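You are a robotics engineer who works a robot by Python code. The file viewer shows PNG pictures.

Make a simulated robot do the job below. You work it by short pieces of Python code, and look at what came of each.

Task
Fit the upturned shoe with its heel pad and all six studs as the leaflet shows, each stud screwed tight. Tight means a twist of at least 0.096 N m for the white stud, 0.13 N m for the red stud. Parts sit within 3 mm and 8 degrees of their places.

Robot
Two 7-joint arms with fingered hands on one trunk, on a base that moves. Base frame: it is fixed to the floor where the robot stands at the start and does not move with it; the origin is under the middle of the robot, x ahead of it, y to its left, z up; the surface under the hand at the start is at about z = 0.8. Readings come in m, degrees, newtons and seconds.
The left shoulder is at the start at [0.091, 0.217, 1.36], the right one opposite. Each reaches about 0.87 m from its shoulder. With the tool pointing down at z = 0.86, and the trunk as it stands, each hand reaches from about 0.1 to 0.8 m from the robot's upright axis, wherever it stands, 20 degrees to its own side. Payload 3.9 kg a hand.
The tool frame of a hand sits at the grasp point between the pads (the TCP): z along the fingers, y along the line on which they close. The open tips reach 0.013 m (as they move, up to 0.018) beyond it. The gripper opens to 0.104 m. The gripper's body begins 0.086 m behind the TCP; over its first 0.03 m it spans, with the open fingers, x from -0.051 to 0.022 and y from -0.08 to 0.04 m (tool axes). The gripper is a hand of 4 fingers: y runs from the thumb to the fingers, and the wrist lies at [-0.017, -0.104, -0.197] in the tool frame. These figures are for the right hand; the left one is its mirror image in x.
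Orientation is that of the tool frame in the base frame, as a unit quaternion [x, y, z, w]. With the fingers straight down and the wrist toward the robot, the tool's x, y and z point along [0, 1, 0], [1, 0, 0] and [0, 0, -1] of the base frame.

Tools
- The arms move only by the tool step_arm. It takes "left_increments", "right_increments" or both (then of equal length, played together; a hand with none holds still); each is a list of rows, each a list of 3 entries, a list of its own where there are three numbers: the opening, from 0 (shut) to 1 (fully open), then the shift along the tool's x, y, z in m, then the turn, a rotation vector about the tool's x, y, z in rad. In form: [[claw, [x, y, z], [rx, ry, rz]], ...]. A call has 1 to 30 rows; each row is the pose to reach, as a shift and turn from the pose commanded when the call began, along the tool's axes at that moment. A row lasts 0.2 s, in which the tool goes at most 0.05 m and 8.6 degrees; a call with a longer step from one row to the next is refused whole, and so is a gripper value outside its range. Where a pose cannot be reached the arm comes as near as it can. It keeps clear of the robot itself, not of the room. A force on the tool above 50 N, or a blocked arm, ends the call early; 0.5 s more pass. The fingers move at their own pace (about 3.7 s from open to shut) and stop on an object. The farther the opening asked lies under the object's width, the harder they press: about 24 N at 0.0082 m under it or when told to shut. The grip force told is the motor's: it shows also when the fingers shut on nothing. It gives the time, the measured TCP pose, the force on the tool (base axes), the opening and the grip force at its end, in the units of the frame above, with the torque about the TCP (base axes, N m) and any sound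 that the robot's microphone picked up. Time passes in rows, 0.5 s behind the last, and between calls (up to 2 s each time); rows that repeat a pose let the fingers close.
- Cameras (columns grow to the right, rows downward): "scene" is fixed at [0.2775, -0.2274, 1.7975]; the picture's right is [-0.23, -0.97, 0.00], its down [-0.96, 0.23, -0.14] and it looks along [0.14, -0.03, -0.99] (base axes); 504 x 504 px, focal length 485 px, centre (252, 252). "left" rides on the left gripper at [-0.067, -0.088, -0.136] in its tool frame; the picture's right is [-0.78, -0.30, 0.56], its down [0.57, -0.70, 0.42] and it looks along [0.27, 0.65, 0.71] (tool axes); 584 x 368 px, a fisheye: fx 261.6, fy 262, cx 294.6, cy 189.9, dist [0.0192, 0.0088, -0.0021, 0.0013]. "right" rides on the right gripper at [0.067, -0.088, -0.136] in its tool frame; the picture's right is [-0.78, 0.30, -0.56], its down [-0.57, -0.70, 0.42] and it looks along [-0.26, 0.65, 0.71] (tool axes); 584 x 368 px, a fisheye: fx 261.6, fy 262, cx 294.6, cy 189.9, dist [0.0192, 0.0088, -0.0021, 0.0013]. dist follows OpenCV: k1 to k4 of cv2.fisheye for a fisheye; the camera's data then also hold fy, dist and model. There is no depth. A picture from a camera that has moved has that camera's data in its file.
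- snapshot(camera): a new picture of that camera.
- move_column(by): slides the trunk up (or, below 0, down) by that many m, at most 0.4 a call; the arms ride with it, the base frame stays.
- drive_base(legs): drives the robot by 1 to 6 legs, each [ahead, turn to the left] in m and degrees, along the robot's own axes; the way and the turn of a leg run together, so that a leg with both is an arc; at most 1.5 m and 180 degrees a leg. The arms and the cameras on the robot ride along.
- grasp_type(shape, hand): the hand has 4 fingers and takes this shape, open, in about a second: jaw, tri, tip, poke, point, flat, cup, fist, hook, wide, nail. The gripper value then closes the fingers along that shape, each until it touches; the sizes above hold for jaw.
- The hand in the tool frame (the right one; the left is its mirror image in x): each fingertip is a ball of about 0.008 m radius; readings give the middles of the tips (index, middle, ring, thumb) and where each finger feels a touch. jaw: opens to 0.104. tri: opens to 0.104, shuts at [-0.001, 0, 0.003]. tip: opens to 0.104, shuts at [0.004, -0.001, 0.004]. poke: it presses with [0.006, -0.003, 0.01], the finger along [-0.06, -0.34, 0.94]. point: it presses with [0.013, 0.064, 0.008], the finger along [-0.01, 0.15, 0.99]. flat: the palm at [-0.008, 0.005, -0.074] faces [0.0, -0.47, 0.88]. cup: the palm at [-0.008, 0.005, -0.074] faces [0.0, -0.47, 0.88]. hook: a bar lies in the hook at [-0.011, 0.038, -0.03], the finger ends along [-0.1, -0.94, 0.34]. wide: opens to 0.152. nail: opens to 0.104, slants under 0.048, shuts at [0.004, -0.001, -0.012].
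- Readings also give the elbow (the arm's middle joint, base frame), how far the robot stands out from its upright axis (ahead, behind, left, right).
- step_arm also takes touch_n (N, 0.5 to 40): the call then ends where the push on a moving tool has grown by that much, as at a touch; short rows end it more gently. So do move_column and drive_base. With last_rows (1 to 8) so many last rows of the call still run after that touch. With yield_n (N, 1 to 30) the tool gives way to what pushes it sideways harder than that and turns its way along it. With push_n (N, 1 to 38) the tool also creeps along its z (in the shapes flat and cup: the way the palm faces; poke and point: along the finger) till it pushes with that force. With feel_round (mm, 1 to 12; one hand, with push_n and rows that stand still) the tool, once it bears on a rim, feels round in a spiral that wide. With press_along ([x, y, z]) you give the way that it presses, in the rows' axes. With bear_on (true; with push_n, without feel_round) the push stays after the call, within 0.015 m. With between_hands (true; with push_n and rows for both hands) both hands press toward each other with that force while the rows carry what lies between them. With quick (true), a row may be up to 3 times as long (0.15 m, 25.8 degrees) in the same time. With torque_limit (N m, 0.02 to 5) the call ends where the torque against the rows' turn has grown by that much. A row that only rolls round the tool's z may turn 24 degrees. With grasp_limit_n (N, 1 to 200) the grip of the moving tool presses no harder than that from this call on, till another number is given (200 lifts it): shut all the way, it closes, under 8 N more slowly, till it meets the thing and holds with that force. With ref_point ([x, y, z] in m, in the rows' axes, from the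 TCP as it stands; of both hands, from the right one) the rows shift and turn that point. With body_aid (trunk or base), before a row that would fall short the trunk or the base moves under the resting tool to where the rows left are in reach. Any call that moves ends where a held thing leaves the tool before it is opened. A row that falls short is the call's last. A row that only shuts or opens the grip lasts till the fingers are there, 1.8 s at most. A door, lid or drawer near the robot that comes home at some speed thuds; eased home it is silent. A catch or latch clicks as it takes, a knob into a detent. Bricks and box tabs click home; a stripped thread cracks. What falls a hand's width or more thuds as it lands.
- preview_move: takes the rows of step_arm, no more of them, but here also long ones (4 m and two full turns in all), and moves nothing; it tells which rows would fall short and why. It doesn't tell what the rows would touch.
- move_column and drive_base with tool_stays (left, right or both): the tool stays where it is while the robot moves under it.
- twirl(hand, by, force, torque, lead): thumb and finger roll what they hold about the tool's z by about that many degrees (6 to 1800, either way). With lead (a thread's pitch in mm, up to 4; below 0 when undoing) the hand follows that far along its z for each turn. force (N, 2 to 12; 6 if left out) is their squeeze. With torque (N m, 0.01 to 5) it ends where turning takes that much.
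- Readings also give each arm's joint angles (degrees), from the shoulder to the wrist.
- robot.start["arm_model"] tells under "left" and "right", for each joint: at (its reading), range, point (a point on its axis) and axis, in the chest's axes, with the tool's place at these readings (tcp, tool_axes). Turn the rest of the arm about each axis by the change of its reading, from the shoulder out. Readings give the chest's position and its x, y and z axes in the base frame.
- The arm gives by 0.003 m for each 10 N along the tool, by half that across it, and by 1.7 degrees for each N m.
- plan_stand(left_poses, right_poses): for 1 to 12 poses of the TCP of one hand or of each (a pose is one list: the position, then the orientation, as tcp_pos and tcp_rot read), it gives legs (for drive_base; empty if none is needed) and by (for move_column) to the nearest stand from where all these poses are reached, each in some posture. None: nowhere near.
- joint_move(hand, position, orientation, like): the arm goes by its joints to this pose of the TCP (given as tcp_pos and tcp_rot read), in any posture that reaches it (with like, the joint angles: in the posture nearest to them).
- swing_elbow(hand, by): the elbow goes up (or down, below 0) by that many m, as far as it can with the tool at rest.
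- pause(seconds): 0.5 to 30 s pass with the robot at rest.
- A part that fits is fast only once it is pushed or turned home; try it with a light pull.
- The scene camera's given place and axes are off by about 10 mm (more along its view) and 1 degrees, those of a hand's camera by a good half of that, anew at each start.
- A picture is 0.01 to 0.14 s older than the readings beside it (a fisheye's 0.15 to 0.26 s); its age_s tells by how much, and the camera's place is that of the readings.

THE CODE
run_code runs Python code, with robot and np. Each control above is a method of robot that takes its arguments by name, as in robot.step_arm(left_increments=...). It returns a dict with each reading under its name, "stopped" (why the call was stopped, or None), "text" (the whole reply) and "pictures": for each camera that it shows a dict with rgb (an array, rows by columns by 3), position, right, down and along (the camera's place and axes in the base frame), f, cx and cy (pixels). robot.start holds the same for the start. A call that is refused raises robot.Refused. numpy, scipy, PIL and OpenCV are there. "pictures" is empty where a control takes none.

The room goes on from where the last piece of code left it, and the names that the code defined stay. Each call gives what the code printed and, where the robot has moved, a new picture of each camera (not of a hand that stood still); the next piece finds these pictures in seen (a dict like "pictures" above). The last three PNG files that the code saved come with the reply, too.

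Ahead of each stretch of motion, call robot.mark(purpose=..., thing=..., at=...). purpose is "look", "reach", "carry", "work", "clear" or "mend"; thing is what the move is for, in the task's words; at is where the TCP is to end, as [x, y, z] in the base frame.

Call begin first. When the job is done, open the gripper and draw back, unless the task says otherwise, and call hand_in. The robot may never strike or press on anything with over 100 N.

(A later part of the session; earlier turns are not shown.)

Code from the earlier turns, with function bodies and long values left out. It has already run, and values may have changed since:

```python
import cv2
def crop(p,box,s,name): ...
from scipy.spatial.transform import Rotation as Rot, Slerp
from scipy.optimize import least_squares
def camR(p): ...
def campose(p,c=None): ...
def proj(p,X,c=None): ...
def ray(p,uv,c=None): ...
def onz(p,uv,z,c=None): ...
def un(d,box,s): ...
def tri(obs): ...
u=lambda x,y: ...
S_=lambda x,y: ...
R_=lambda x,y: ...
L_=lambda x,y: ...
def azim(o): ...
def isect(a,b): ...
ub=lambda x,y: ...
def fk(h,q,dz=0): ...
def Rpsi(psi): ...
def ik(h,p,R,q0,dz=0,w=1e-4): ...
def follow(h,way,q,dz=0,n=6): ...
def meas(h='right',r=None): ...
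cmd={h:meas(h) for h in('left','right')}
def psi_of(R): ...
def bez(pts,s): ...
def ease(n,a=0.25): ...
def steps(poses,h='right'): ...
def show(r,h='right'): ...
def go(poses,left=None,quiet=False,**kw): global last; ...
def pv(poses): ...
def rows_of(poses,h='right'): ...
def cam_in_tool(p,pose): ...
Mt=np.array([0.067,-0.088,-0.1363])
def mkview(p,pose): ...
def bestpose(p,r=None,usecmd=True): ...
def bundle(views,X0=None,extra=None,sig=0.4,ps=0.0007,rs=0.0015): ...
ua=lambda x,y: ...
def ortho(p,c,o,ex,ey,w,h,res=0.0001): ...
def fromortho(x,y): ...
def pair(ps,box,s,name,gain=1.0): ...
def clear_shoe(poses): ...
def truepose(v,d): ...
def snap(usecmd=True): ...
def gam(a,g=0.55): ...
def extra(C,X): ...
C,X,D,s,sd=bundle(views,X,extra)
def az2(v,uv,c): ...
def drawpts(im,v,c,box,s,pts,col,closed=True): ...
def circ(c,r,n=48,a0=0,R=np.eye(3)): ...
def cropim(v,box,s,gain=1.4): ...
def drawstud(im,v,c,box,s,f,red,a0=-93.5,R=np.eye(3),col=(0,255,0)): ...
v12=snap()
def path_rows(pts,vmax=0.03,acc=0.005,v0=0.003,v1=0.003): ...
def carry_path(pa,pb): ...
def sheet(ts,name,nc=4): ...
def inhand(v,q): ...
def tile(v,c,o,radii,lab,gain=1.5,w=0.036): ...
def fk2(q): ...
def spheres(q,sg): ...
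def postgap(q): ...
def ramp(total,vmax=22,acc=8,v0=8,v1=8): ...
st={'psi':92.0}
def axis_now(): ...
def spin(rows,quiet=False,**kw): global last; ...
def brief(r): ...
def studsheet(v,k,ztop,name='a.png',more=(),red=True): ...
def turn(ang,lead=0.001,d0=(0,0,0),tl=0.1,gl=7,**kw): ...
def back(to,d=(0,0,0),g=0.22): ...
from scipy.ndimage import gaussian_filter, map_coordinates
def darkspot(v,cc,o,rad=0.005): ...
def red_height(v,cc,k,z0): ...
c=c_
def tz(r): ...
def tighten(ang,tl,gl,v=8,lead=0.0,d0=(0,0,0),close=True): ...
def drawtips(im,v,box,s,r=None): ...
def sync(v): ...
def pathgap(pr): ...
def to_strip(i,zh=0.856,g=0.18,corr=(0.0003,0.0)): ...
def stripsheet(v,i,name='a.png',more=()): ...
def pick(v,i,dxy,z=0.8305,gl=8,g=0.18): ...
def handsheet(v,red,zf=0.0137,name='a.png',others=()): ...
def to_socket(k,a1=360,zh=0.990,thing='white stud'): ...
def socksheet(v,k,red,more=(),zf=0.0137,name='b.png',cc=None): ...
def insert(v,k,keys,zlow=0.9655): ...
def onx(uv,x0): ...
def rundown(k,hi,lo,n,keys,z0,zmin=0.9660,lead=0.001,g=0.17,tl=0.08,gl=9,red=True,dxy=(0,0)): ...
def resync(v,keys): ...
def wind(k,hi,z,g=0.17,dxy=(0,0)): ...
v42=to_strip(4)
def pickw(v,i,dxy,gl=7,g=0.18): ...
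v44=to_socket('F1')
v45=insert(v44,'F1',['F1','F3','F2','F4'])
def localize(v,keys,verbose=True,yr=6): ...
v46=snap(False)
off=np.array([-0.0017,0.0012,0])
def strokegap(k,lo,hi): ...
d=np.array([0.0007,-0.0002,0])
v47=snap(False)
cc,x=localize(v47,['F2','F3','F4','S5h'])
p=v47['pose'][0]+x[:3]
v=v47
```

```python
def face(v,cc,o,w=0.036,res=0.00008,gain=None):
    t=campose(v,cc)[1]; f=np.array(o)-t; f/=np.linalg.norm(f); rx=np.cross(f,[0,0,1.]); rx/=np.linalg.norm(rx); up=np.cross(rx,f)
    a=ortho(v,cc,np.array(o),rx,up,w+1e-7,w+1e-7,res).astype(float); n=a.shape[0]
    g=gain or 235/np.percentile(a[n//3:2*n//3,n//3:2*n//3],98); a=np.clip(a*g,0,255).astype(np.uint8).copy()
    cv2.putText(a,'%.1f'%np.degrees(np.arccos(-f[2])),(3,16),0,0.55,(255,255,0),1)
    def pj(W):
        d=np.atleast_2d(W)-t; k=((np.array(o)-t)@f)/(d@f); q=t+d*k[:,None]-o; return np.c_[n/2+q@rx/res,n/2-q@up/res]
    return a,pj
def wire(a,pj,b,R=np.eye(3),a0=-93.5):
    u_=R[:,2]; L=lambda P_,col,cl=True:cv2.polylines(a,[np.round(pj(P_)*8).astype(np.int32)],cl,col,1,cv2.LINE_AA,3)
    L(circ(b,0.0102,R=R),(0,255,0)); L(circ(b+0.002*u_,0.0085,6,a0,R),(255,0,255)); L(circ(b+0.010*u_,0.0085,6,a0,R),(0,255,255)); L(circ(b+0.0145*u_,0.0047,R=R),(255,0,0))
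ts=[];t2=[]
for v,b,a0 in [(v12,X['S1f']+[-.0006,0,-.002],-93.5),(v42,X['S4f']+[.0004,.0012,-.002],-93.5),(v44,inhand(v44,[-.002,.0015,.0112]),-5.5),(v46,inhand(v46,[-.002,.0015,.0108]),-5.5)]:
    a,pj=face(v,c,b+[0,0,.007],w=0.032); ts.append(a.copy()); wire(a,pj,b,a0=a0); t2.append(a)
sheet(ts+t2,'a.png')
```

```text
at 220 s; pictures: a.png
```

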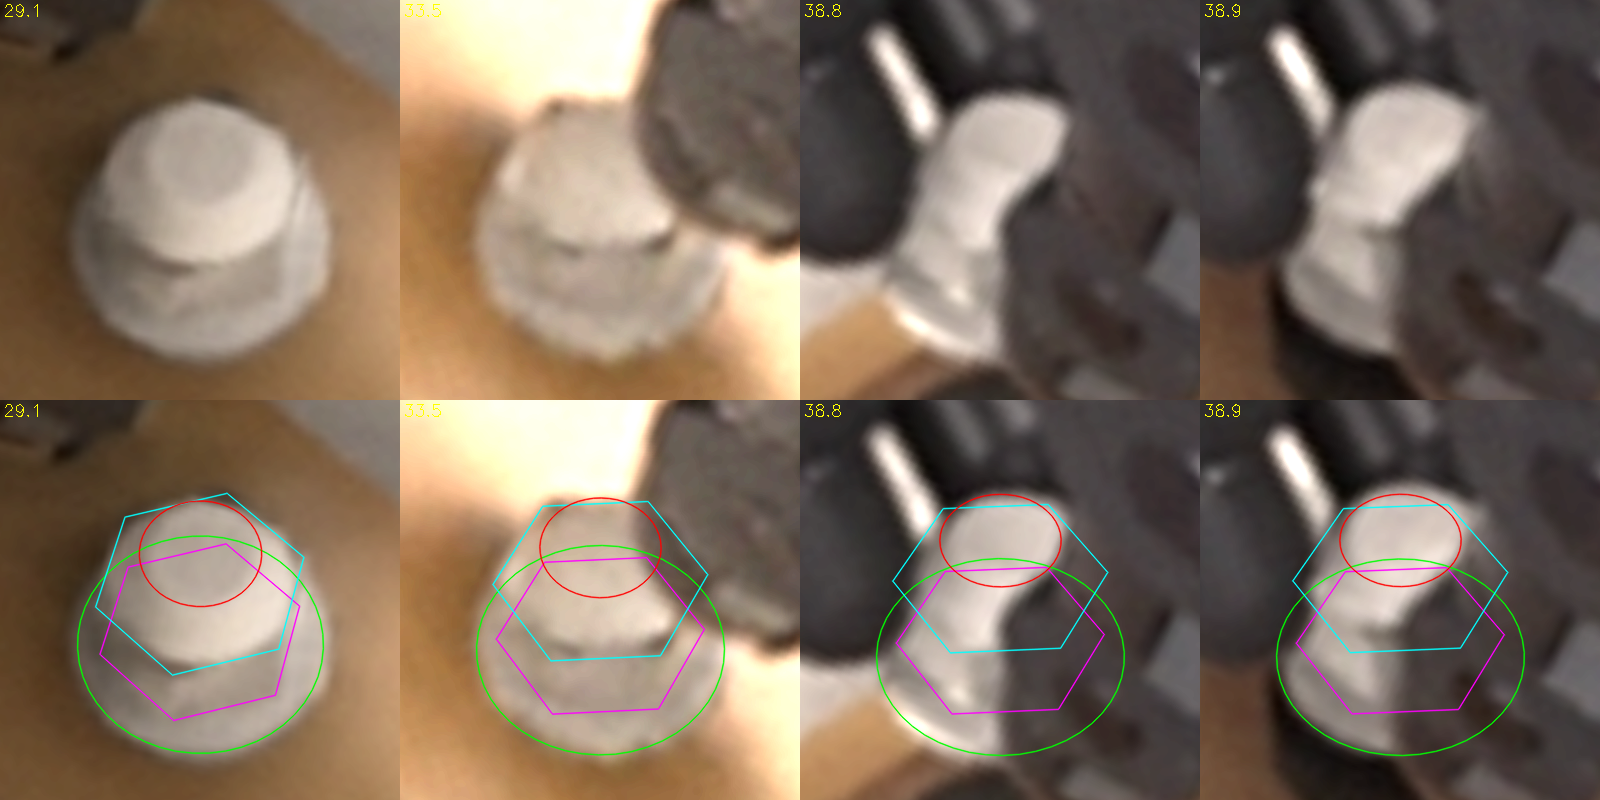

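```python
X['S4h']=X['S4f']-[0,0,0.002]
cmd['right']=(np.array([0.4848,-0.2335,0.9680]),Rpsi(215))
r=spin([(0,np.array([0.0021,-0.0004,0])*s,0) for s in (0.2,0.4,0.6,0.8,1,1)],quiet=True,push_n=3)
v48=snap(False); cc,x=localize(v48,['F3','S4h','S5h'],yr=0.8); p=v48['pose'][0]+x[:3]
print('true tcp',p,'axis err',(p+v48['pose'][1]@off-X['F1'])[:2]*1000)
pair([v47,v48],(235,170,325,290),8,'a.png',2.0)
```

```text
t 221.8 axis [ 0.4845 -0.2324  0.9701] psi 215.0 F [-1.8, -0.3, 3.8] T [-0.01, 0.06, -0.02] gap 0.0085 grip 7.5 post 40 tips [0.0073, 0.0113, 0.0031] [-0.0002, -0.0123, 0.0029] touch [[0.0042, 0.0063, 0.0043], [-0.0076, 0.0102, 0.0091], None, [-0.0033, -0.0071, 0.0045]] []
pose cands [ 0.4865 -0.2331  0.9701] [ 0.4863 -0.234   0.9703]
loc shift mm [-0.7371 -0.4263 -1.8361] rot deg [-0.0019  0.0618  0.0518] res px 0.20
true tcp [ 0.4857 -0.234   0.9684] axis err [-1.7513 -0.4089]
at 222 s; pictures: scene, a.png
```

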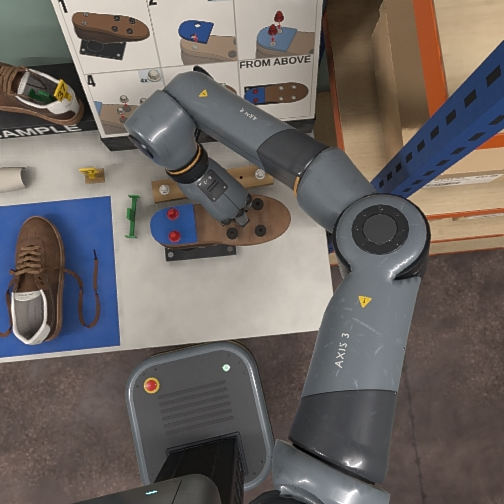

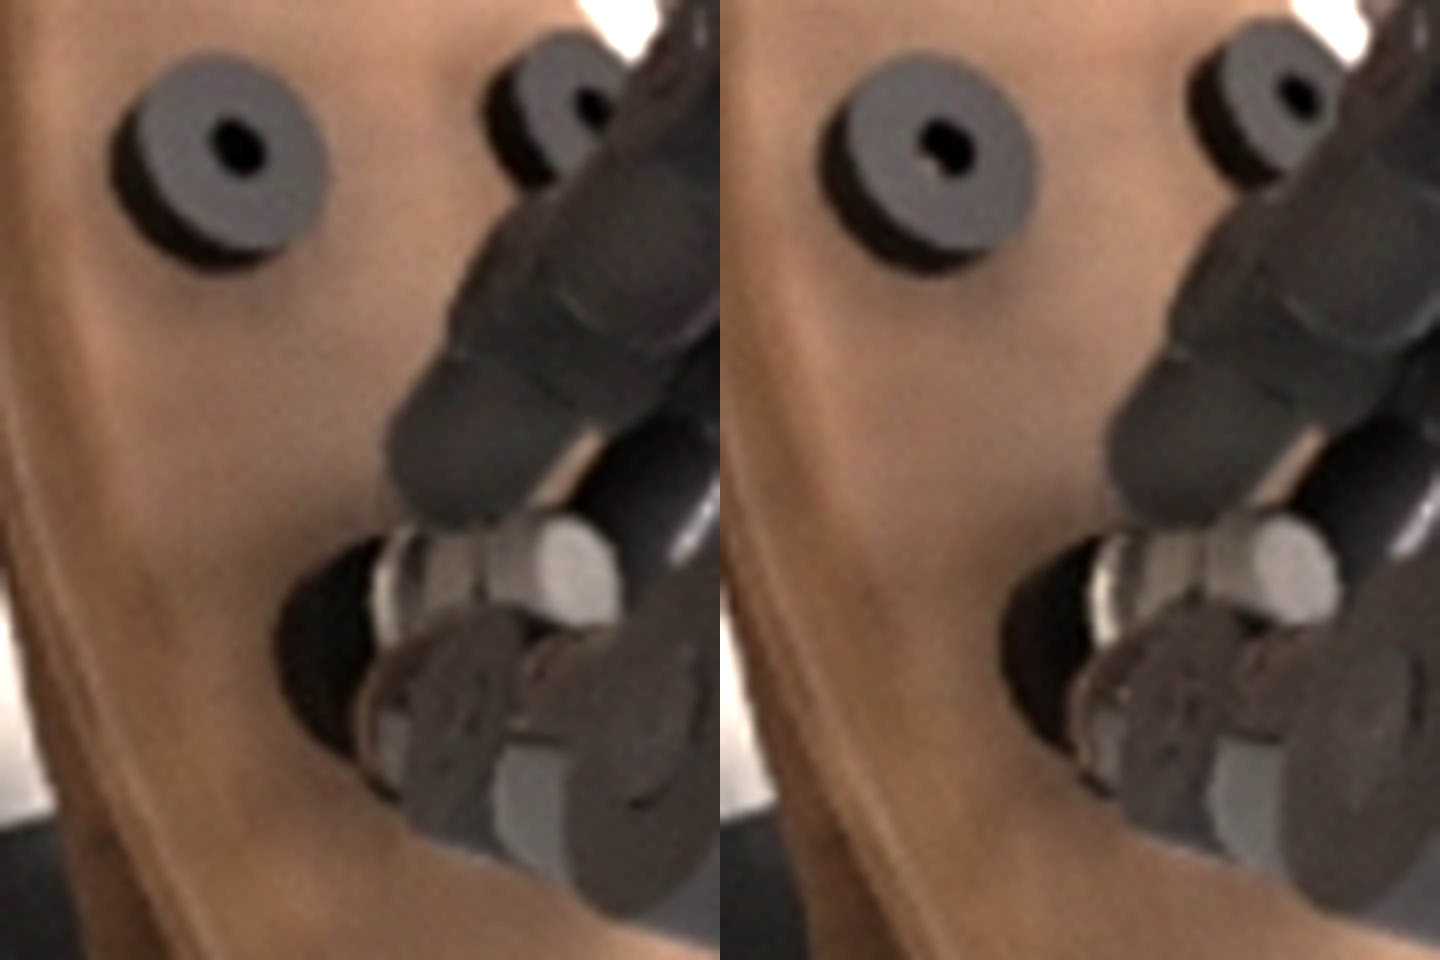

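```python
r=go([(0.0,cmd['right'][0],cmd['right'][1])]*2,push_n=4,feel_round=3,grasp_limit_n=10)
v49=snap(False); cc,x=localize(v49,['F3','S4h','S5h'],yr=0.8); p=v49['pose'][0]+x[:3]
print('true tcp',p,'axis err',(p+v49['pose'][1]@off-X['F1'])[:2]*1000)
pair([v48,v49],(235,170,325,290),8,'a.png',2.0)
```

```text
t: 238.4
right_tcp_pos: [0.4875, -0.2346, 0.9663]
right_tcp_rot: [0.887, -0.463, 0.001, 0.003]
right_wrist_force: [4.6, -2.7, 3.8]
right_mean force: [0.69, -0.38, 2.85]
right_torque: [-0.01, 0.04, 0.01]
right_finger_gap: 0.0078
right_gripper_force: 9.6
right_shape: tri
right_fingertips: [[0.008, 0.0089, 0.0041], [-0.0115, 0.0121, 0.0042], [-0.0298, -0.0051, -0.0642], [-0.0011, -0.0126, 0.0013]]
right_touch: [[0.0042, 0.0058, 0.0063], [-0.0071, 0.0095, 0.0103], -, [-0.0023, -0.0074, 0.003]]
right_joint angles: [67.2, 49.5, -84.6, 72.3, -91.5, 104.1, 1.7]
right_elbow: [0.3301, -0.3711, 1.2977]
right joints allow a turn about the tool's z of: [170.0, -180.0]
the right tool went since the first touch: [0.0011, -0.001, -0.0025]
chest position: [0.0012, 0.0004, 1.3408]
pose cands [ 0.4875 -0.2346  0.9663] [ 0.4859 -0.2338  0.9678]
loc shift mm [ 0.1094 -0.6768 -1.3047] rot deg [-0.0199  0.0151 -0.1135] res px 0.18
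true tcp [ 0.4868 -0.2349  0.9657] axis err [-0.5809 -1.3463]
at 238 s; pictures: scene, a.png
```

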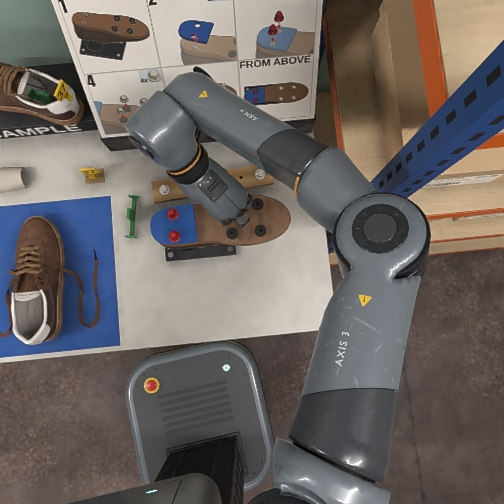

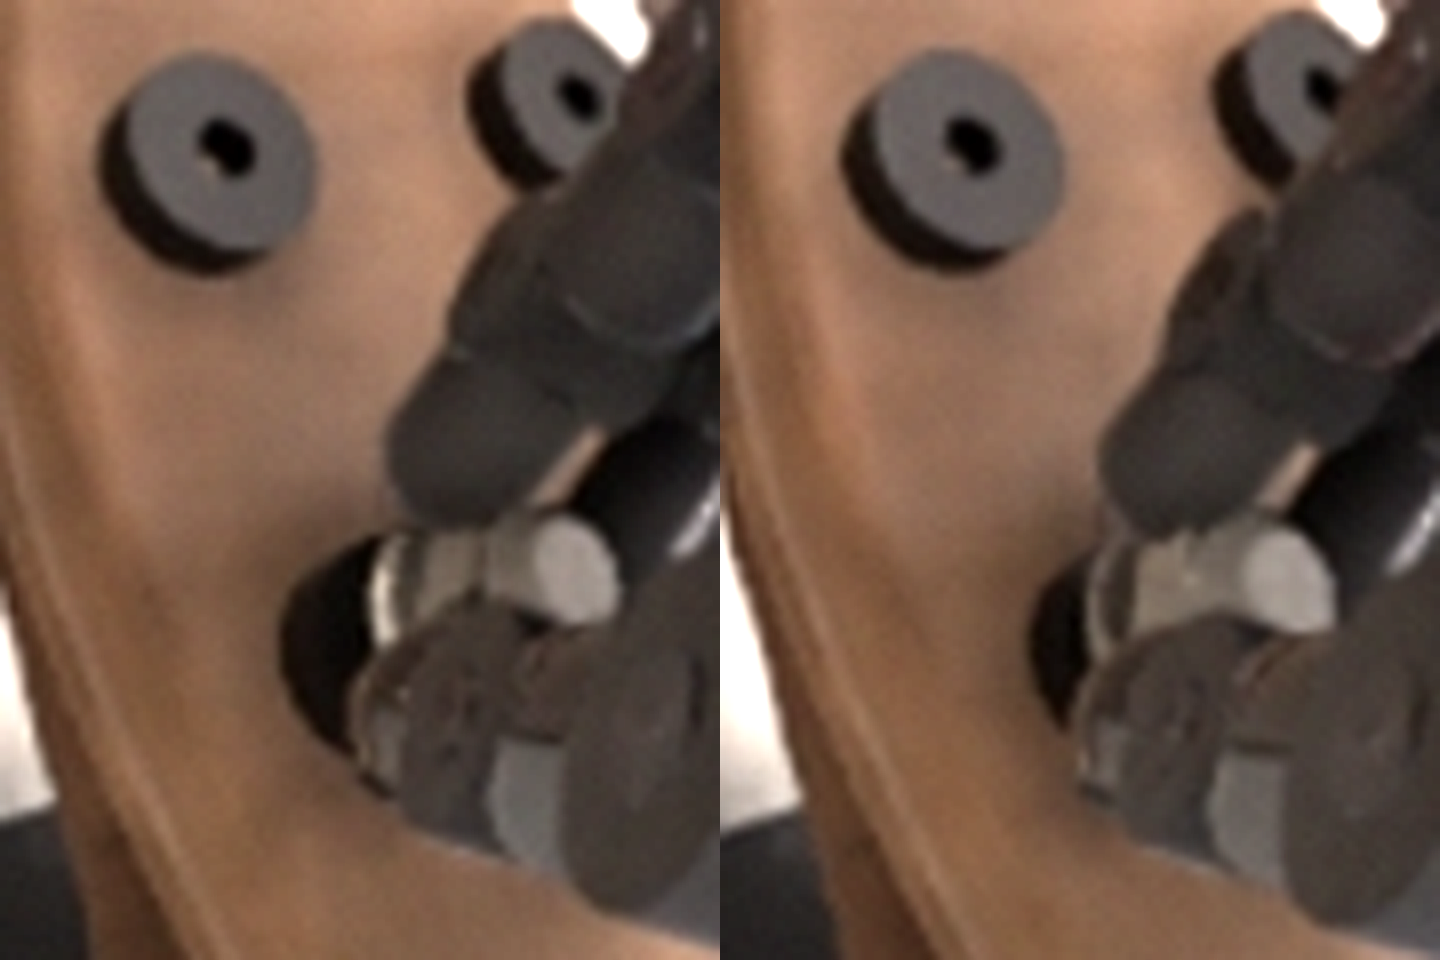

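```python
off=np.array([-0.0018,0.0004,0]); cmd['right']=(p+[-0.0005,0.0003,-0.0002],Rpsi(215)); st['psi']=215
r=spin([(0,np.array([0.0012,-0.0002,0])*s,-20*s) for s in (0.2,0.5,0.8,1)],quiet=True,push_n=3,torque_limit=0.1)
v50=snap(False); cc,x=localize(v50,['F3','F4','S4h','S5h']); p=v50['pose'][0]+x[:3]; print('true tcp',p,'axis err',(p+v50['pose'][1]@off-X['F1'])[:2]*1000)
F=np.array(r['right_wrist_force']); cmd['right']=(p+[0,0,0.0009]-F*0.0003,cmd['right'][1])
r=wind('F1',395,0.9688); v51=snap()
pair([v50,v51],(235,190,325,300),8,'a.png',1.8)
```

```text
t 239.7 axis [ 0.485  -0.2338  0.9671] psi 194.9 F [1.2, -2.5, 3.5] T [0.03, 0.07, -0.01] gap 0.0078 grip 10.9 post 32 tips [0.008, 0.0089, 0.0041] [-0.0011, -0.0126, 0.0013] touch [[0.004, 0.0062, 0.006], [-0.0076, 0.0093, 0.0097], None, [-0.0021, -0.0075, 0.0028]] []
pose cands [ 0.4858 -0.2354  0.9671] [ 0.4866 -0.2351  0.9684]
loc shift mm [ 0.1592  0.0284 -1.5729] rot deg [0.0361 0.0189 1.9771] res px 0.39
true tcp [ 0.4864 -0.2352  0.9662] axis err [ 0.0675 -0.7369]
t 243.9 axis [ 0.4842 -0.2325  0.9694] psi 35.0 F [-0.1, 0.6, -0.5] T [0.02, 0.01, -0.04] gap 0.018 grip 0.0 post 29 tips [0.0082, 0.0168, 0.0043] [0.0002, -0.0183, 0.003] touch None []
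pose cands [ 0.4828 -0.2313  0.9694] [ 0.4831 -0.2318  0.969 ] [ 0.4841 -0.2316  0.9688]
at 244 s; pictures: scene, right, a.png
```

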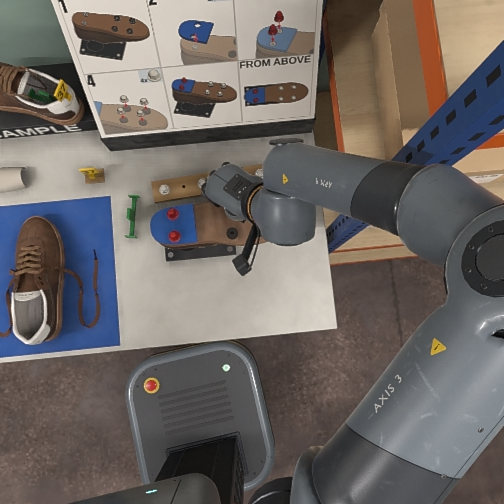

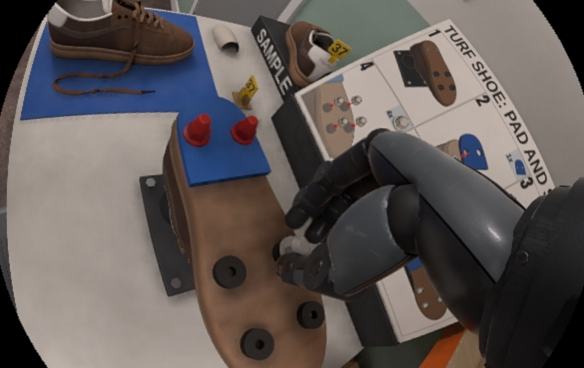

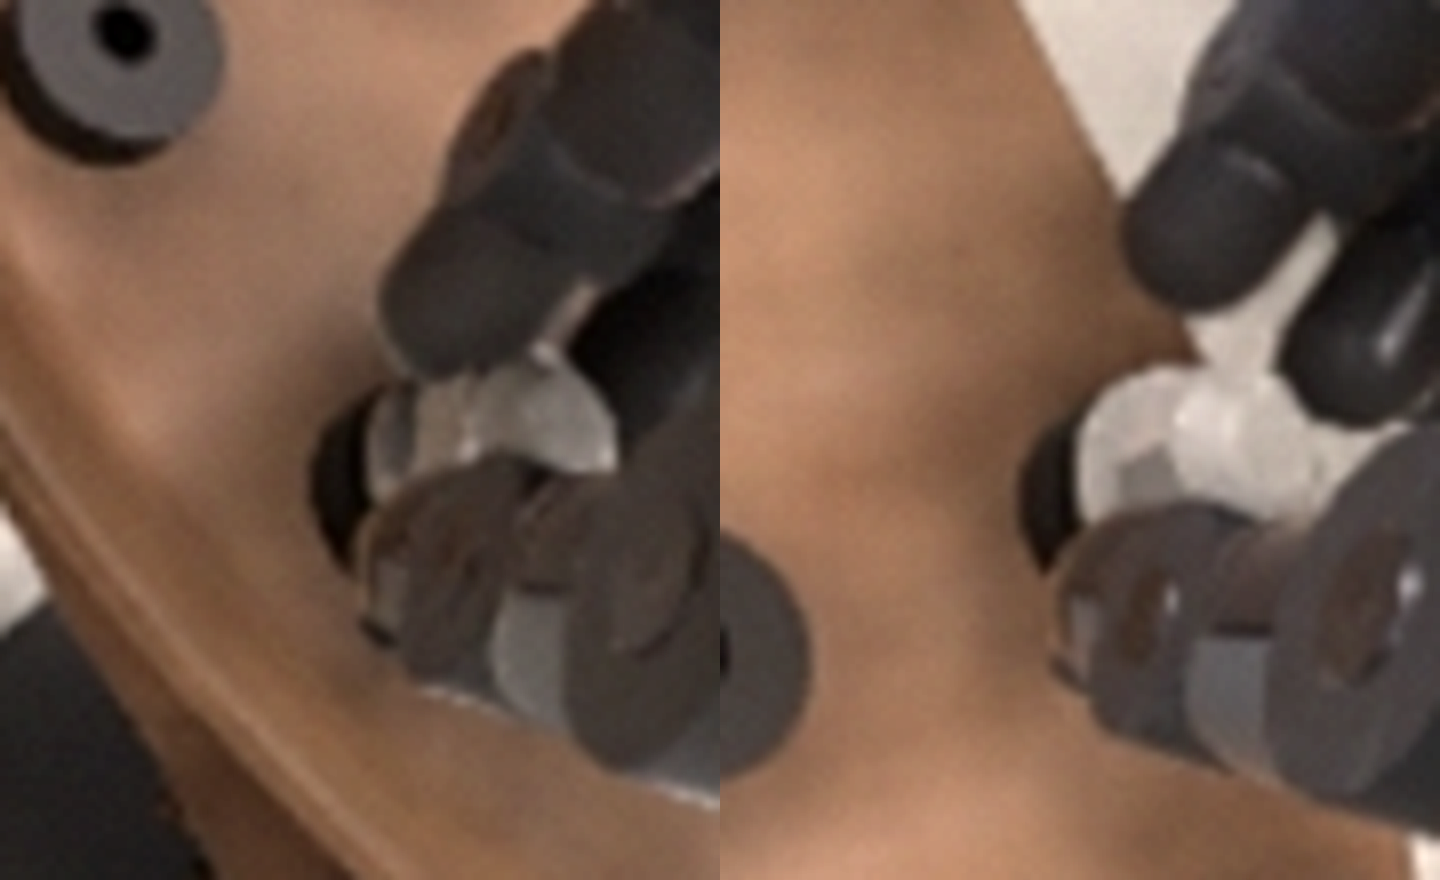

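```python
def gap_px(v):
    # gap between socket top and flange from the dark band's width on the camera side
    tvv=mkview(v,(np.zeros(3),np.eye(3))); u_=-Mt.copy(); u_[2]=0; u_/=np.linalg.norm(u_); side=np.array([0.79,0.61,0])
    zs=np.linspace(0.004,0.034,301); W=off-0.0102*(u_*0.94-side*0.34)+zs[:,None]*[0,0,1.]
    uv=proj(tvv,W,C['right']); pr=gaussian_filter(map_coordinates(v['rgb'].astype(float).mean(2),[uv[:,1],uv[:,0]],order=3),3); g=np.gradient(pr)
    m=int(np.argmin(pr[60:]))+60; i=max(m-110,0)+int(np.argmin(g[max(m-110,0):m])); j=m+int(np.argmax(g[m:m+90]))
    return zs[i],zs[j]-zs[i]-0.006
def rundownw(k,hi,lo,n,z0,zmin=0.9655,lead=0.001,first_wind=True,dxy=(0,0)):
    vs=[]; dxy=np.array(dxy,float)
    for i in range(n):
        z=max(zmin,z0-lead*(hi-lo)/360*i)
        if i or first_wind:
            r=wind(k,hi,z,dxy=dxy)
            if r['stopped']: break
        r=turn(st['psi']-lo,lead=min(lead,(z-zmin)*360/(hi-lo)),tl=0.07,gl=9,d0=(0,0,0))
        v=snap(False); vs.append(v); print('   flange z in tool %.4f gap %.4f'%gap_px(v),'tz %.3f'%tz(r))
        if r['stopped'] or tz(r)>0.08 or np.linalg.norm(r['right_wrist_force'])>7 or postgap(np.array(r['right_joint angles']))<0.018: break
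    return vs
for v in (v45,v47,v49,v50,v51): print(gap_px(v))
vs=rundownw('F1',390,212,9,0.9688,first_wind=False,dxy=(0.0006,-0.0002))
handsheet(vs[-1],False,zf=0.0125,others=[vs[0]])
```

```text
(np.float64(0.0103), np.float64(-0.0031000000000000003))
(np.float64(0.009000000000000001), np.float64(-0.0031000000000000003))
(np.float64(0.0105), np.float64(0.004))
(np.float64(0.0104), np.float64(0.0037))
(np.float64(0.0119), np.float64(0.004700000000000001))
t 247.5 axis [ 0.486  -0.2343  0.9681] psi 211.6 F [3.8, -4.7, 0.5] T [-0.02, -0.06, 0.01] gap 0.0078 grip 9.5 post 39 tips [0.0078, 0.0074, 0.0044] [0.0, -0.0131, 0.0024] touch [[0.004, 0.004, 0.0034], [-0.0081, 0.0092, 0.0107], None, [-0.0021, -0.0073, 0.0013]] []
pose cands [ 0.4873 -0.2356  0.9681] [ 0.4864 -0.2375  0.9674]
   flange z in tool 0.0101 gap 0.0024 tz 0.009
t 251.5 axis [ 0.4871 -0.2327  0.9684] psi 30.2 F [-0.1, -0.2, -0.1] T [-0.01, -0.02, -0.06] gap 0.018 grip 0.0 post 29 tips [0.008, 0.0164, 0.0039] [0.0001, -0.0171, 0.0031] touch None []
t 255.2 axis [ 0.485  -0.2345  0.9677] psi 211.7 F [-0.9, -3.5, -0.4] T [-0.02, 0.02, 0.01] gap 0.0071 grip 9.1 post 40 tips [0.007, 0.009, 0.0034] [-0.0007, -0.0132, 0.0032] touch [[0.0045, 0.0046, 0.0037], [-0.0074, 0.0091, 0.0113], None, [-0.002, -0.007, 0.003]] []
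pose cands [ 0.4863 -0.2358  0.9677] [ 0.4866 -0.2356  0.9679]
   flange z in tool 0.0118 gap 0.0029 tz 0.004
t 258.7 axis [ 0.4858 -0.2324  0.9689] psi 30.3 F [-0.4, 0.5, -0.3] T [-0.03, -0.03, -0.02] gap 0.0177 grip 0.1 post 30 tips [0.0077, 0.0172, 0.0036] [0.0001, -0.0174, 0.0037] touch None []
t 262.3 axis [ 0.4856 -0.2332  0.967 ] psi 211.3 F [0.8, -2.9, -0.3] T [0.01, 0.05, 0.04] gap 0.0081 grip 9.2 post 40 tips [0.0084, 0.009, 0.0037] [0.0007, -0.0126, 0.0025] touch [[0.0028, 0.0047, 0.004], [-0.0078, 0.0092, 0.0095], None, [-0.0008, -0.0074, 0.0038]] []
pose cands [ 0.4869 -0.2345  0.967 ] [ 0.4867 -0.2348  0.9672]
   flange z in tool 0.0118 gap 0.0027 tz 0.037
t 265.9 axis [ 0.4869 -0.2319  0.9679] psi 30.2 F [-0.2, -0.8, -0.3] T [-0.02, -0.04, 0.03] gap 0.0175 grip 0.0 post 30 tips [0.0074, 0.0167, 0.0043] [-0.0001, -0.0177, 0.0025] touch None []
t 269.4 axis [ 0.4843 -0.2334  0.9671] psi 211.4 F [0.0, -2.6, 1.0] T [0.03, 0.1, 0.0] gap 0.0045 grip 9.2 post 40 tips [0.0075, 0.0084, 0.0034] [0.0007, -0.0137, 0.0028] touch [[0.0029, 0.0049, 0.0034], [-0.0072, 0.0084, 0.0102], None, [-0.0006, -0.0075, 0.003]] []
pose cands [ 0.4856 -0.2347  0.9671] [ 0.4877 -0.2346  0.9675]
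   flange z in tool 0.0136 gap 0.0021 tz -0.003
t 273.1 axis [ 0.4852 -0.2317  0.9687] psi 30.2 F [-0.3, -0.8, 0.6] T [0.01, 0.01, -0.01] gap 0.0169 grip 0.2 post 32 tips [0.0084, 0.0167, 0.0042] [0.0001, -0.0181, 0.003] touch None []
t 276.8 axis [ 0.4853 -0.2336  0.9665] psi 211.6 F [-1.5, -3.8, 0.4] T [-0.02, 0.04, 0.07] gap 0.0074 grip 9.3 post 40 tips [0.0069, 0.0082, 0.0046] [-0.0001, -0.0138, 0.0036] touch [[0.003, 0.005, 0.0036], [-0.0068, 0.0089, 0.0095], None, [-0.0018, -0.0065, 0.0033]] []
pose cands [ 0.4866 -0.2349  0.9665] [ 0.4884 -0.2351  0.9657]
   flange z in tool 0.0119 gap 0.0020 tz 0.063
t 280.2 axis [ 0.4859 -0.2305  0.9663] psi 30.3 F [0.5, 0.2, -0.3] T [0.03, 0.01, 0.02] gap 0.0165 grip 0.0 post 32 tips [0.0078, 0.0172, 0.0041] [0.0001, -0.019, 0.0032] touch None []
t 283.7 axis [ 0.4862 -0.2332  0.966 ] psi 211.6 F [1.4, -2.4, 0.0] T [-0.01, 0.03, 0.0] gap 0.0058 grip 8.7 post 40 tips [0.0081, 0.0103, 0.0041] [-0.001, -0.0136, 0.003] touch [[0.0034, 0.0069, 0.0034], [-0.0064, 0.01, 0.0102], None, [-0.001, -0.0064, 0.0031]] []
pose cands [ 0.4875 -0.2345  0.966 ] [ 0.4878 -0.2333  0.9667]
   flange z in tool 0.0119 gap 0.0009 tz -0.001
t 287.2 axis [ 0.4865 -0.2315  0.9655] psi 30.1 F [0.0, -0.4, 0.0] T [0.02, 0.01, 0.0] gap 0.0166 grip 0.0 post 30 tips [0.008, 0.0169, 0.0044] [-0.0005, -0.0185, 0.0033] touch None []
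t 290.9 axis [ 0.4857 -0.2336  0.9652] psi 211.4 F [1.3, -2.7, 0.2] T [-0.03, 0.07, 0.11] gap 0.006 grip 8.5 post 40 tips [0.0081, 0.0101, 0.0033] [-0.0009, -0.0128, 0.0029] touch [[0.0028, 0.0081, 0.0032], [-0.0067, 0.0101, 0.0114], None, [0.0003, -0.0071, 0.0033]] []
pose cands [ 0.487  -0.2349  0.9652] [ 0.4871 -0.2351  0.9654]
   flange z in tool 0.0118 gap 0.0007 tz 0.108
at 291 s; pictures: scene, right, a.png
```

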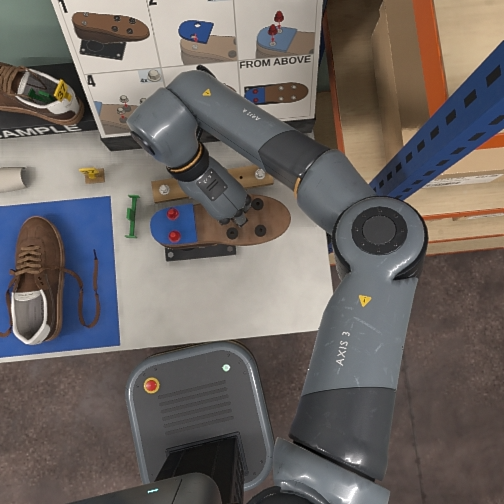

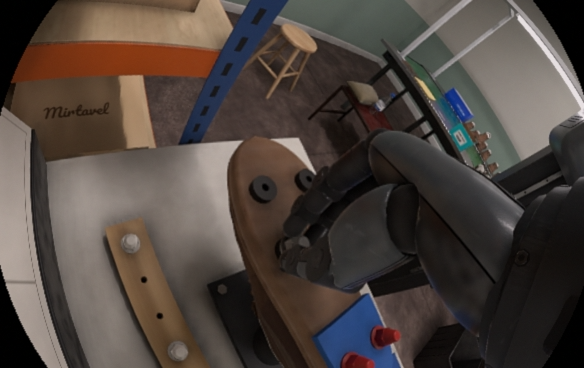

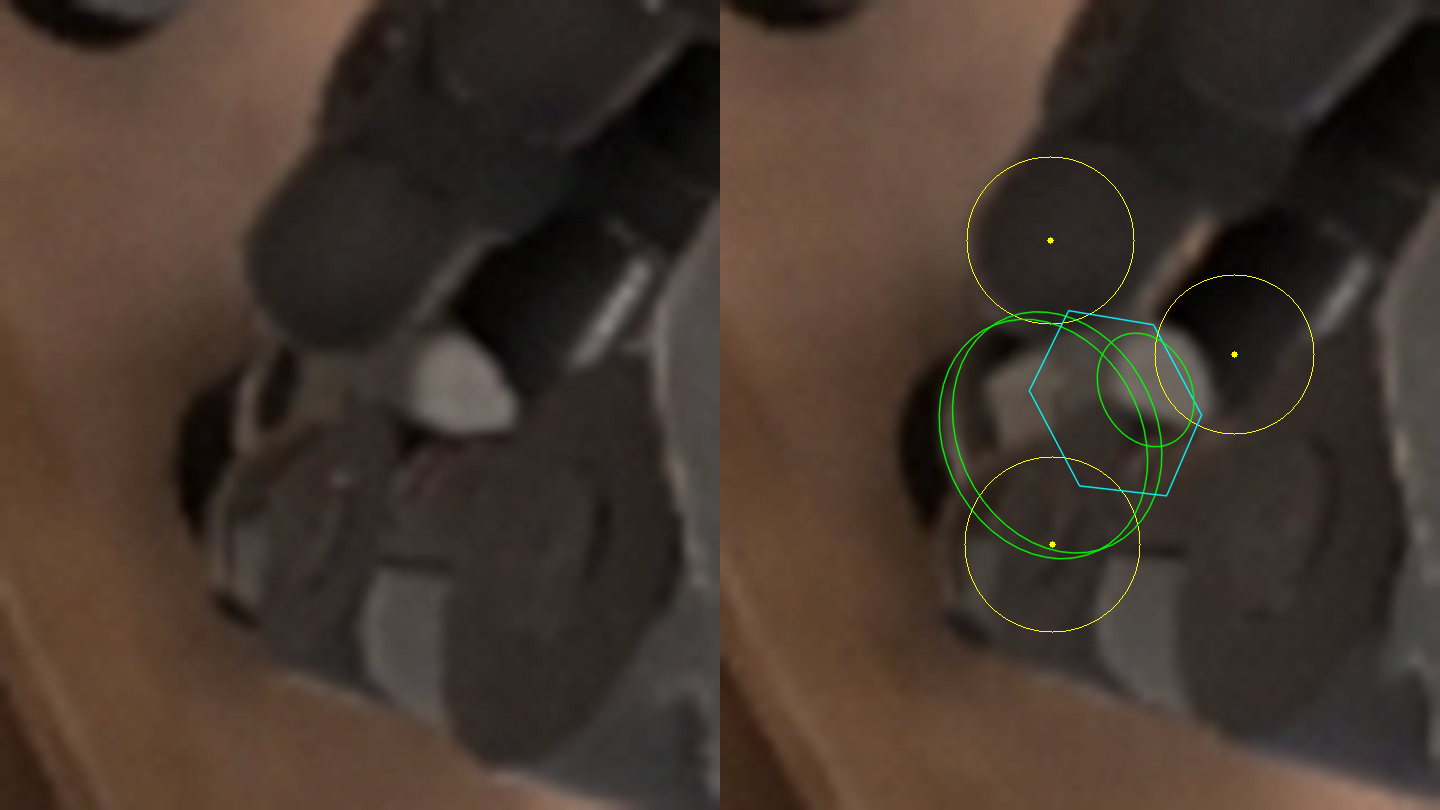

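```python
r=tighten(20,0.07,16,v=3,close=False)
v52=snap(False); handsheet(v52,False,zf=0.0125,others=[vs[-1]]); print(gap_px(v52))
```

```text
t 292.7 axis [ 0.4868 -0.2338  0.9656] psi 199.5 F [-0.4, -3.1, 0.3] T [0.0, 0.07, 0.16] gap 0.0037 grip 16.3 post 35 tips [0.0072, 0.0096, 0.0043] [-0.0009, -0.0128, 0.0029] touch [[0.0027, 0.0071, 0.0043], [-0.0071, 0.0105, 0.0134], None, [-0.0018, -0.0067, 0.0028]] ['stopped in row 5 (right hand): the torque grew by the amount asked; the commanded pose is now the measured one']
tz 0.156
pose cands [ 0.4878 -0.2354  0.9656] [ 0.4881 -0.2359  0.9656]
(np.float64(0.0106), np.float64(0.0005999999999999998))
at 293 s; pictures: scene, right, a.png
```

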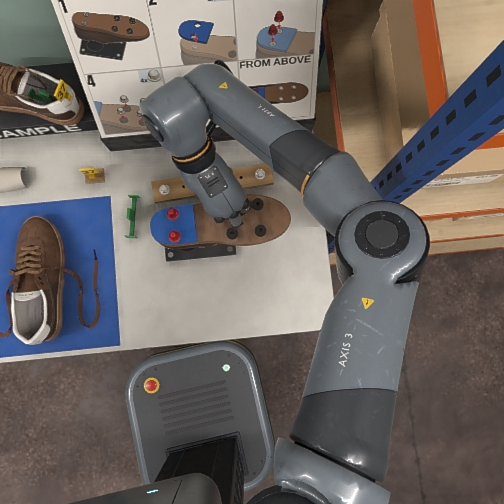

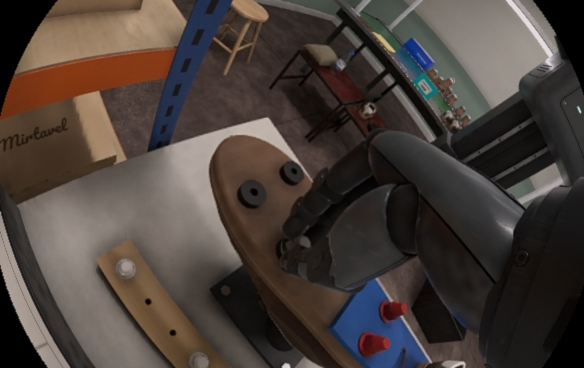

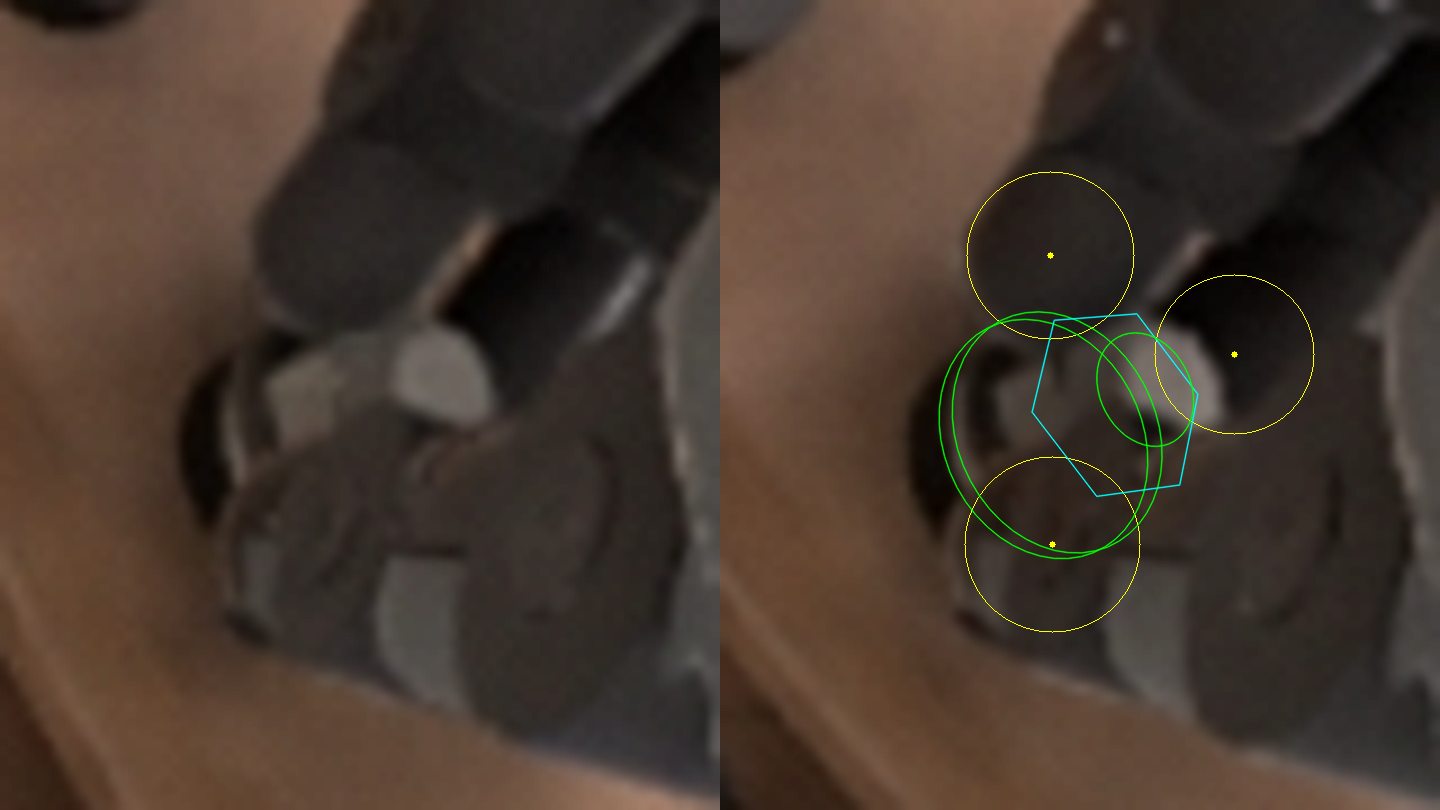

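```python
cc=resync(v52,['F3','F4','S4h','S5h'])
r=wind('F1',325,0.9668); v53=snap()
r=spin([(0,(0,0,0),0)],grasp_limit_n=16,quiet=True); print(tz(r))
r=tighten(100,0.13,16,v=4,close=False)
v54=snap(False); handsheet(v54,False,zf=0.0135,others=[v53]); print(gap_px(v53),gap_px(v54))
```

```text
loc shift mm [-1.1586  0.0283 -1.3217] rot deg [ 0.0321  0.0558 -0.5795] res px 0.35
resync [ 0.4868 -0.2356  0.9654] 199.51751086600532 tilt [-0.0072 -0.0102]
t 295.8 axis [ 0.4868 -0.2321  0.9677] psi 324.8 F [0.1, -0.5, -0.3] T [0.0, 0.01, 0.04] gap 0.0161 grip 0.0 post 44 tips [0.0086, 0.0171, 0.004] [-0.0003, -0.018, 0.0026] touch None []
pose cands [ 0.4875 -0.2304  0.9677] [ 0.486  -0.2299  0.9684] [ 0.4862 -0.2311  0.9668]
t 297.1 axis [ 0.4846 -0.2317  0.9679] psi 324.8 F [-0.3, -0.2, 1.2] T [-0.05, -0.01, 0.02] gap 0.0048 grip 11.4 post 44 tips [0.0087, 0.0089, 0.0043] [-0.0011, -0.0124, 0.0025] touch [[0.0037, 0.0077, 0.0049], [-0.0066, 0.0095, 0.0099], None, [-0.0003, -0.0059, 0.0046]] []
0.020367957847798157
t 303.3 axis [ 0.4858 -0.2337  0.9721] psi 224.8 F [0.6, -1.4, 9.6] T [0.03, 0.06, 0.09] gap 0.0038 grip 5.6 post 44 tips [0.0072, 0.0074, 0.0026] [-0.0028, -0.0088, 0.0014] touch [[0.0031, 0.0056, 0.0092], [-0.0067, 0.0071, 0.0102], None, [-0.0022, -0.0049, 0.0069]] []
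tz 0.088
pose cands [ 0.4874 -0.2347  0.9721] [ 0.4883 -0.232   0.9714]
(np.float64(0.0138), np.float64(0.0008000000000000004)) (np.float64(0.0191), np.float64(0.0008000000000000004))
at 303 s; pictures: scene, right, a.png
```

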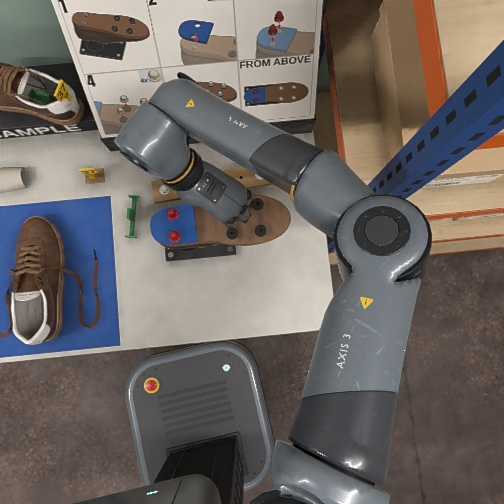

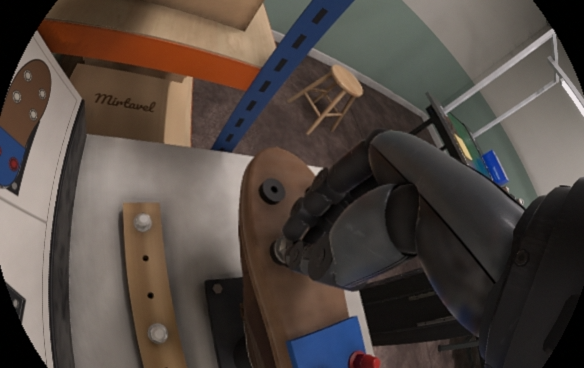

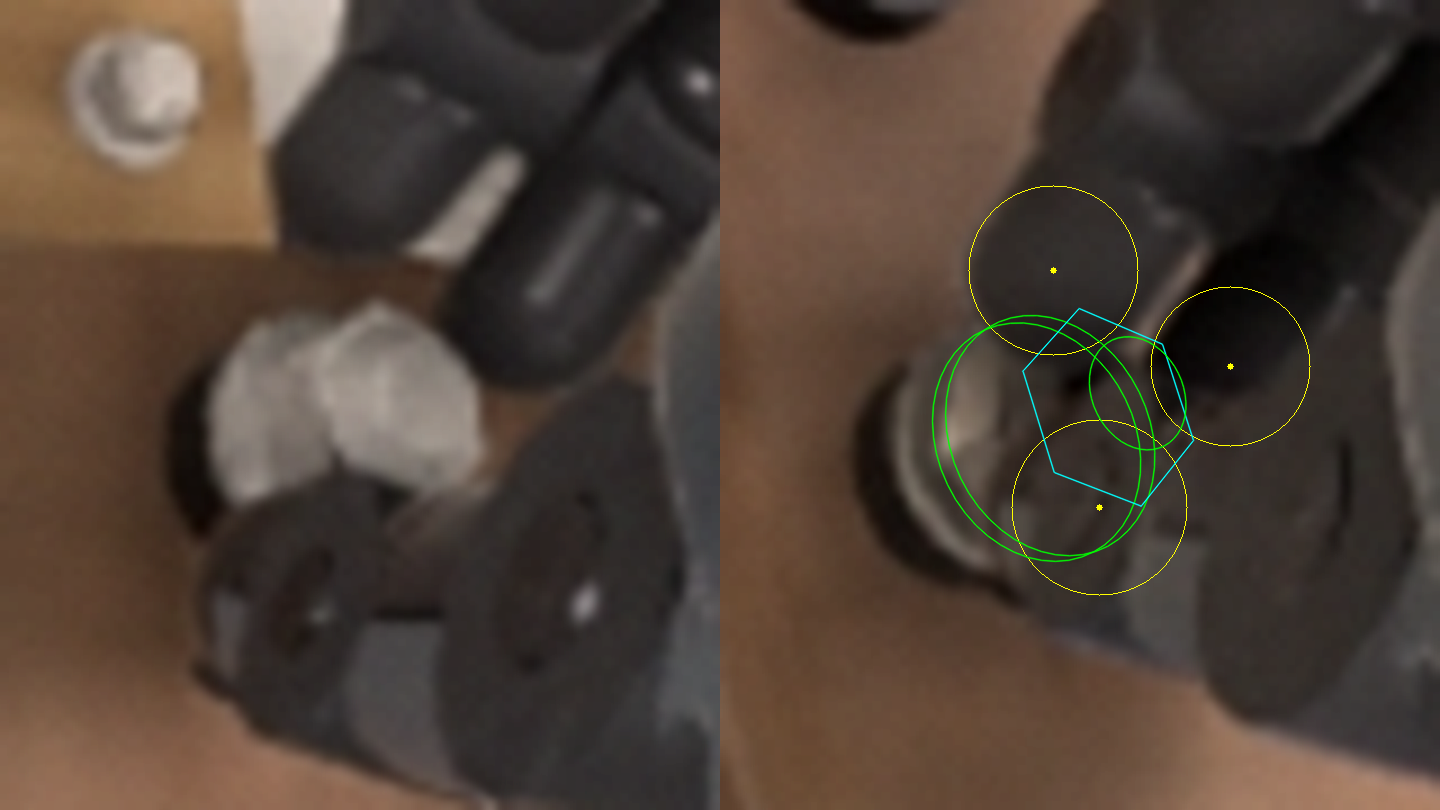

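```python
r=wind('F1',325,0.9652); v55=snap(False); print(gap_px(v55))
ts=[]
for v in (v53,v55):
    cc,x=localize(v,['F2','F4'],yr=4); print(v['pose'][0]+x[:3])
    a,pj=face(v,cc,X['F1']+[0,0,.005],w=0.04); ts.append(a)
sheet(ts,'a.png',2)
```

```text
t 306.9 axis [ 0.4861 -0.2319  0.9655] psi 325.0 F [0.1, -0.1, -0.5] T [0.0, -0.01, 0.05] gap 0.0163 grip 0.1 post 43 tips [0.0081, 0.0158, 0.0044] [-0.0002, -0.0168, 0.0029] touch None []
pose cands [ 0.4868 -0.2302  0.9655] [ 0.4855 -0.2311  0.966 ]
(np.float64(0.010700000000000001), np.float64(0.0014999999999999996))
loc shift mm [ 0.6978 -0.4538 -0.8443] rot deg [ 0.0077 -0.004  -0.7499] res px 0.10
[ 0.4872 -0.2309  0.9668]
loc shift mm [ 1.4117  0.0502 -1.4161] rot deg [ 0.0135 -0.0102 -3.0802] res px 0.11
[ 0.4876 -0.2306  0.9644]
at 307 s; pictures: scene, right, a.png
```

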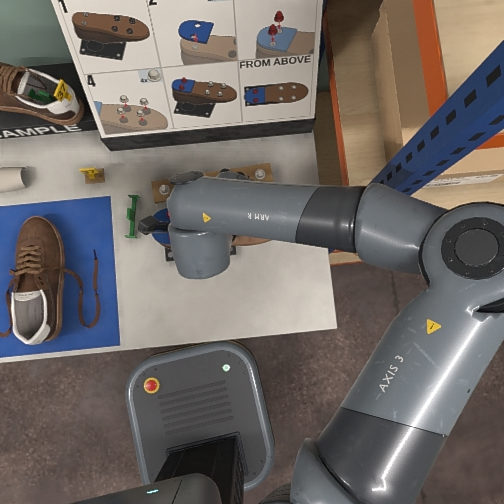

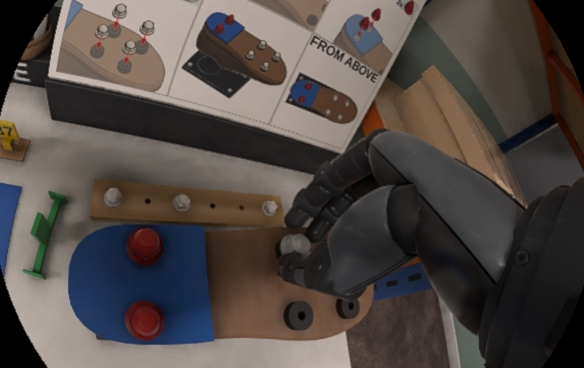

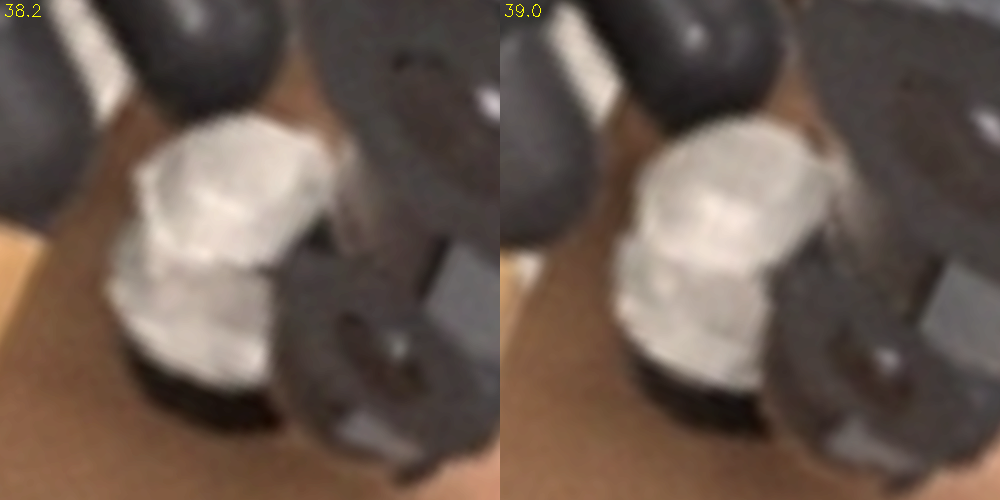

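```python
d0=(-0.001,-0.0004,0.0010)
r=spin([(0.14,d0,0),(0,d0,0)],grasp_limit_n=18,quiet=True); print(tz(r))
r=tighten(45,0.14,18,v=4,close=False)
v56=snap(False); handsheet(v56,False,zf=0.0125,others=[v55]); print(gap_px(v56))
```

```text
t 308.2 axis [ 0.4844 -0.2326  0.9669] psi 324.6 F [-0.1, 0.5, 1.1] T [-0.03, 0.0, 0.04] gap 0.0065 grip 17.9 post 43 tips [0.0076, 0.0099, 0.0043] [-0.0012, -0.0116, 0.0013] touch [[0.003, 0.0067, 0.0044], [-0.0076, 0.0096, 0.006], None, [0.0002, -0.0057, 0.0043]] []
0.040527965140672015
t 310.4 axis [ 0.486  -0.2306  0.9677] psi 306.0 F [1.9, 1.7, 0.9] T [-0.04, 0.02, 0.17] gap 0.0064 grip 17.8 post 39 tips [0.0075, 0.0095, 0.0037] [-0.0017, -0.0124, 0.0019] touch [[0.0028, 0.0075, 0.0039], [-0.0074, 0.0087, 0.0063], None, [-0.0014, -0.0069, 0.004]] ['stopped in row 6 (right hand): the torque grew by the amount asked; the commanded pose is now the measured one']
tz 0.169
pose cands [ 0.4872 -0.2292  0.9677] [ 0.4861 -0.2276  0.9677]
(np.float64(0.011200000000000002), np.float64(0.0010999999999999985))
at 310 s; pictures: scene, right, a.png
```

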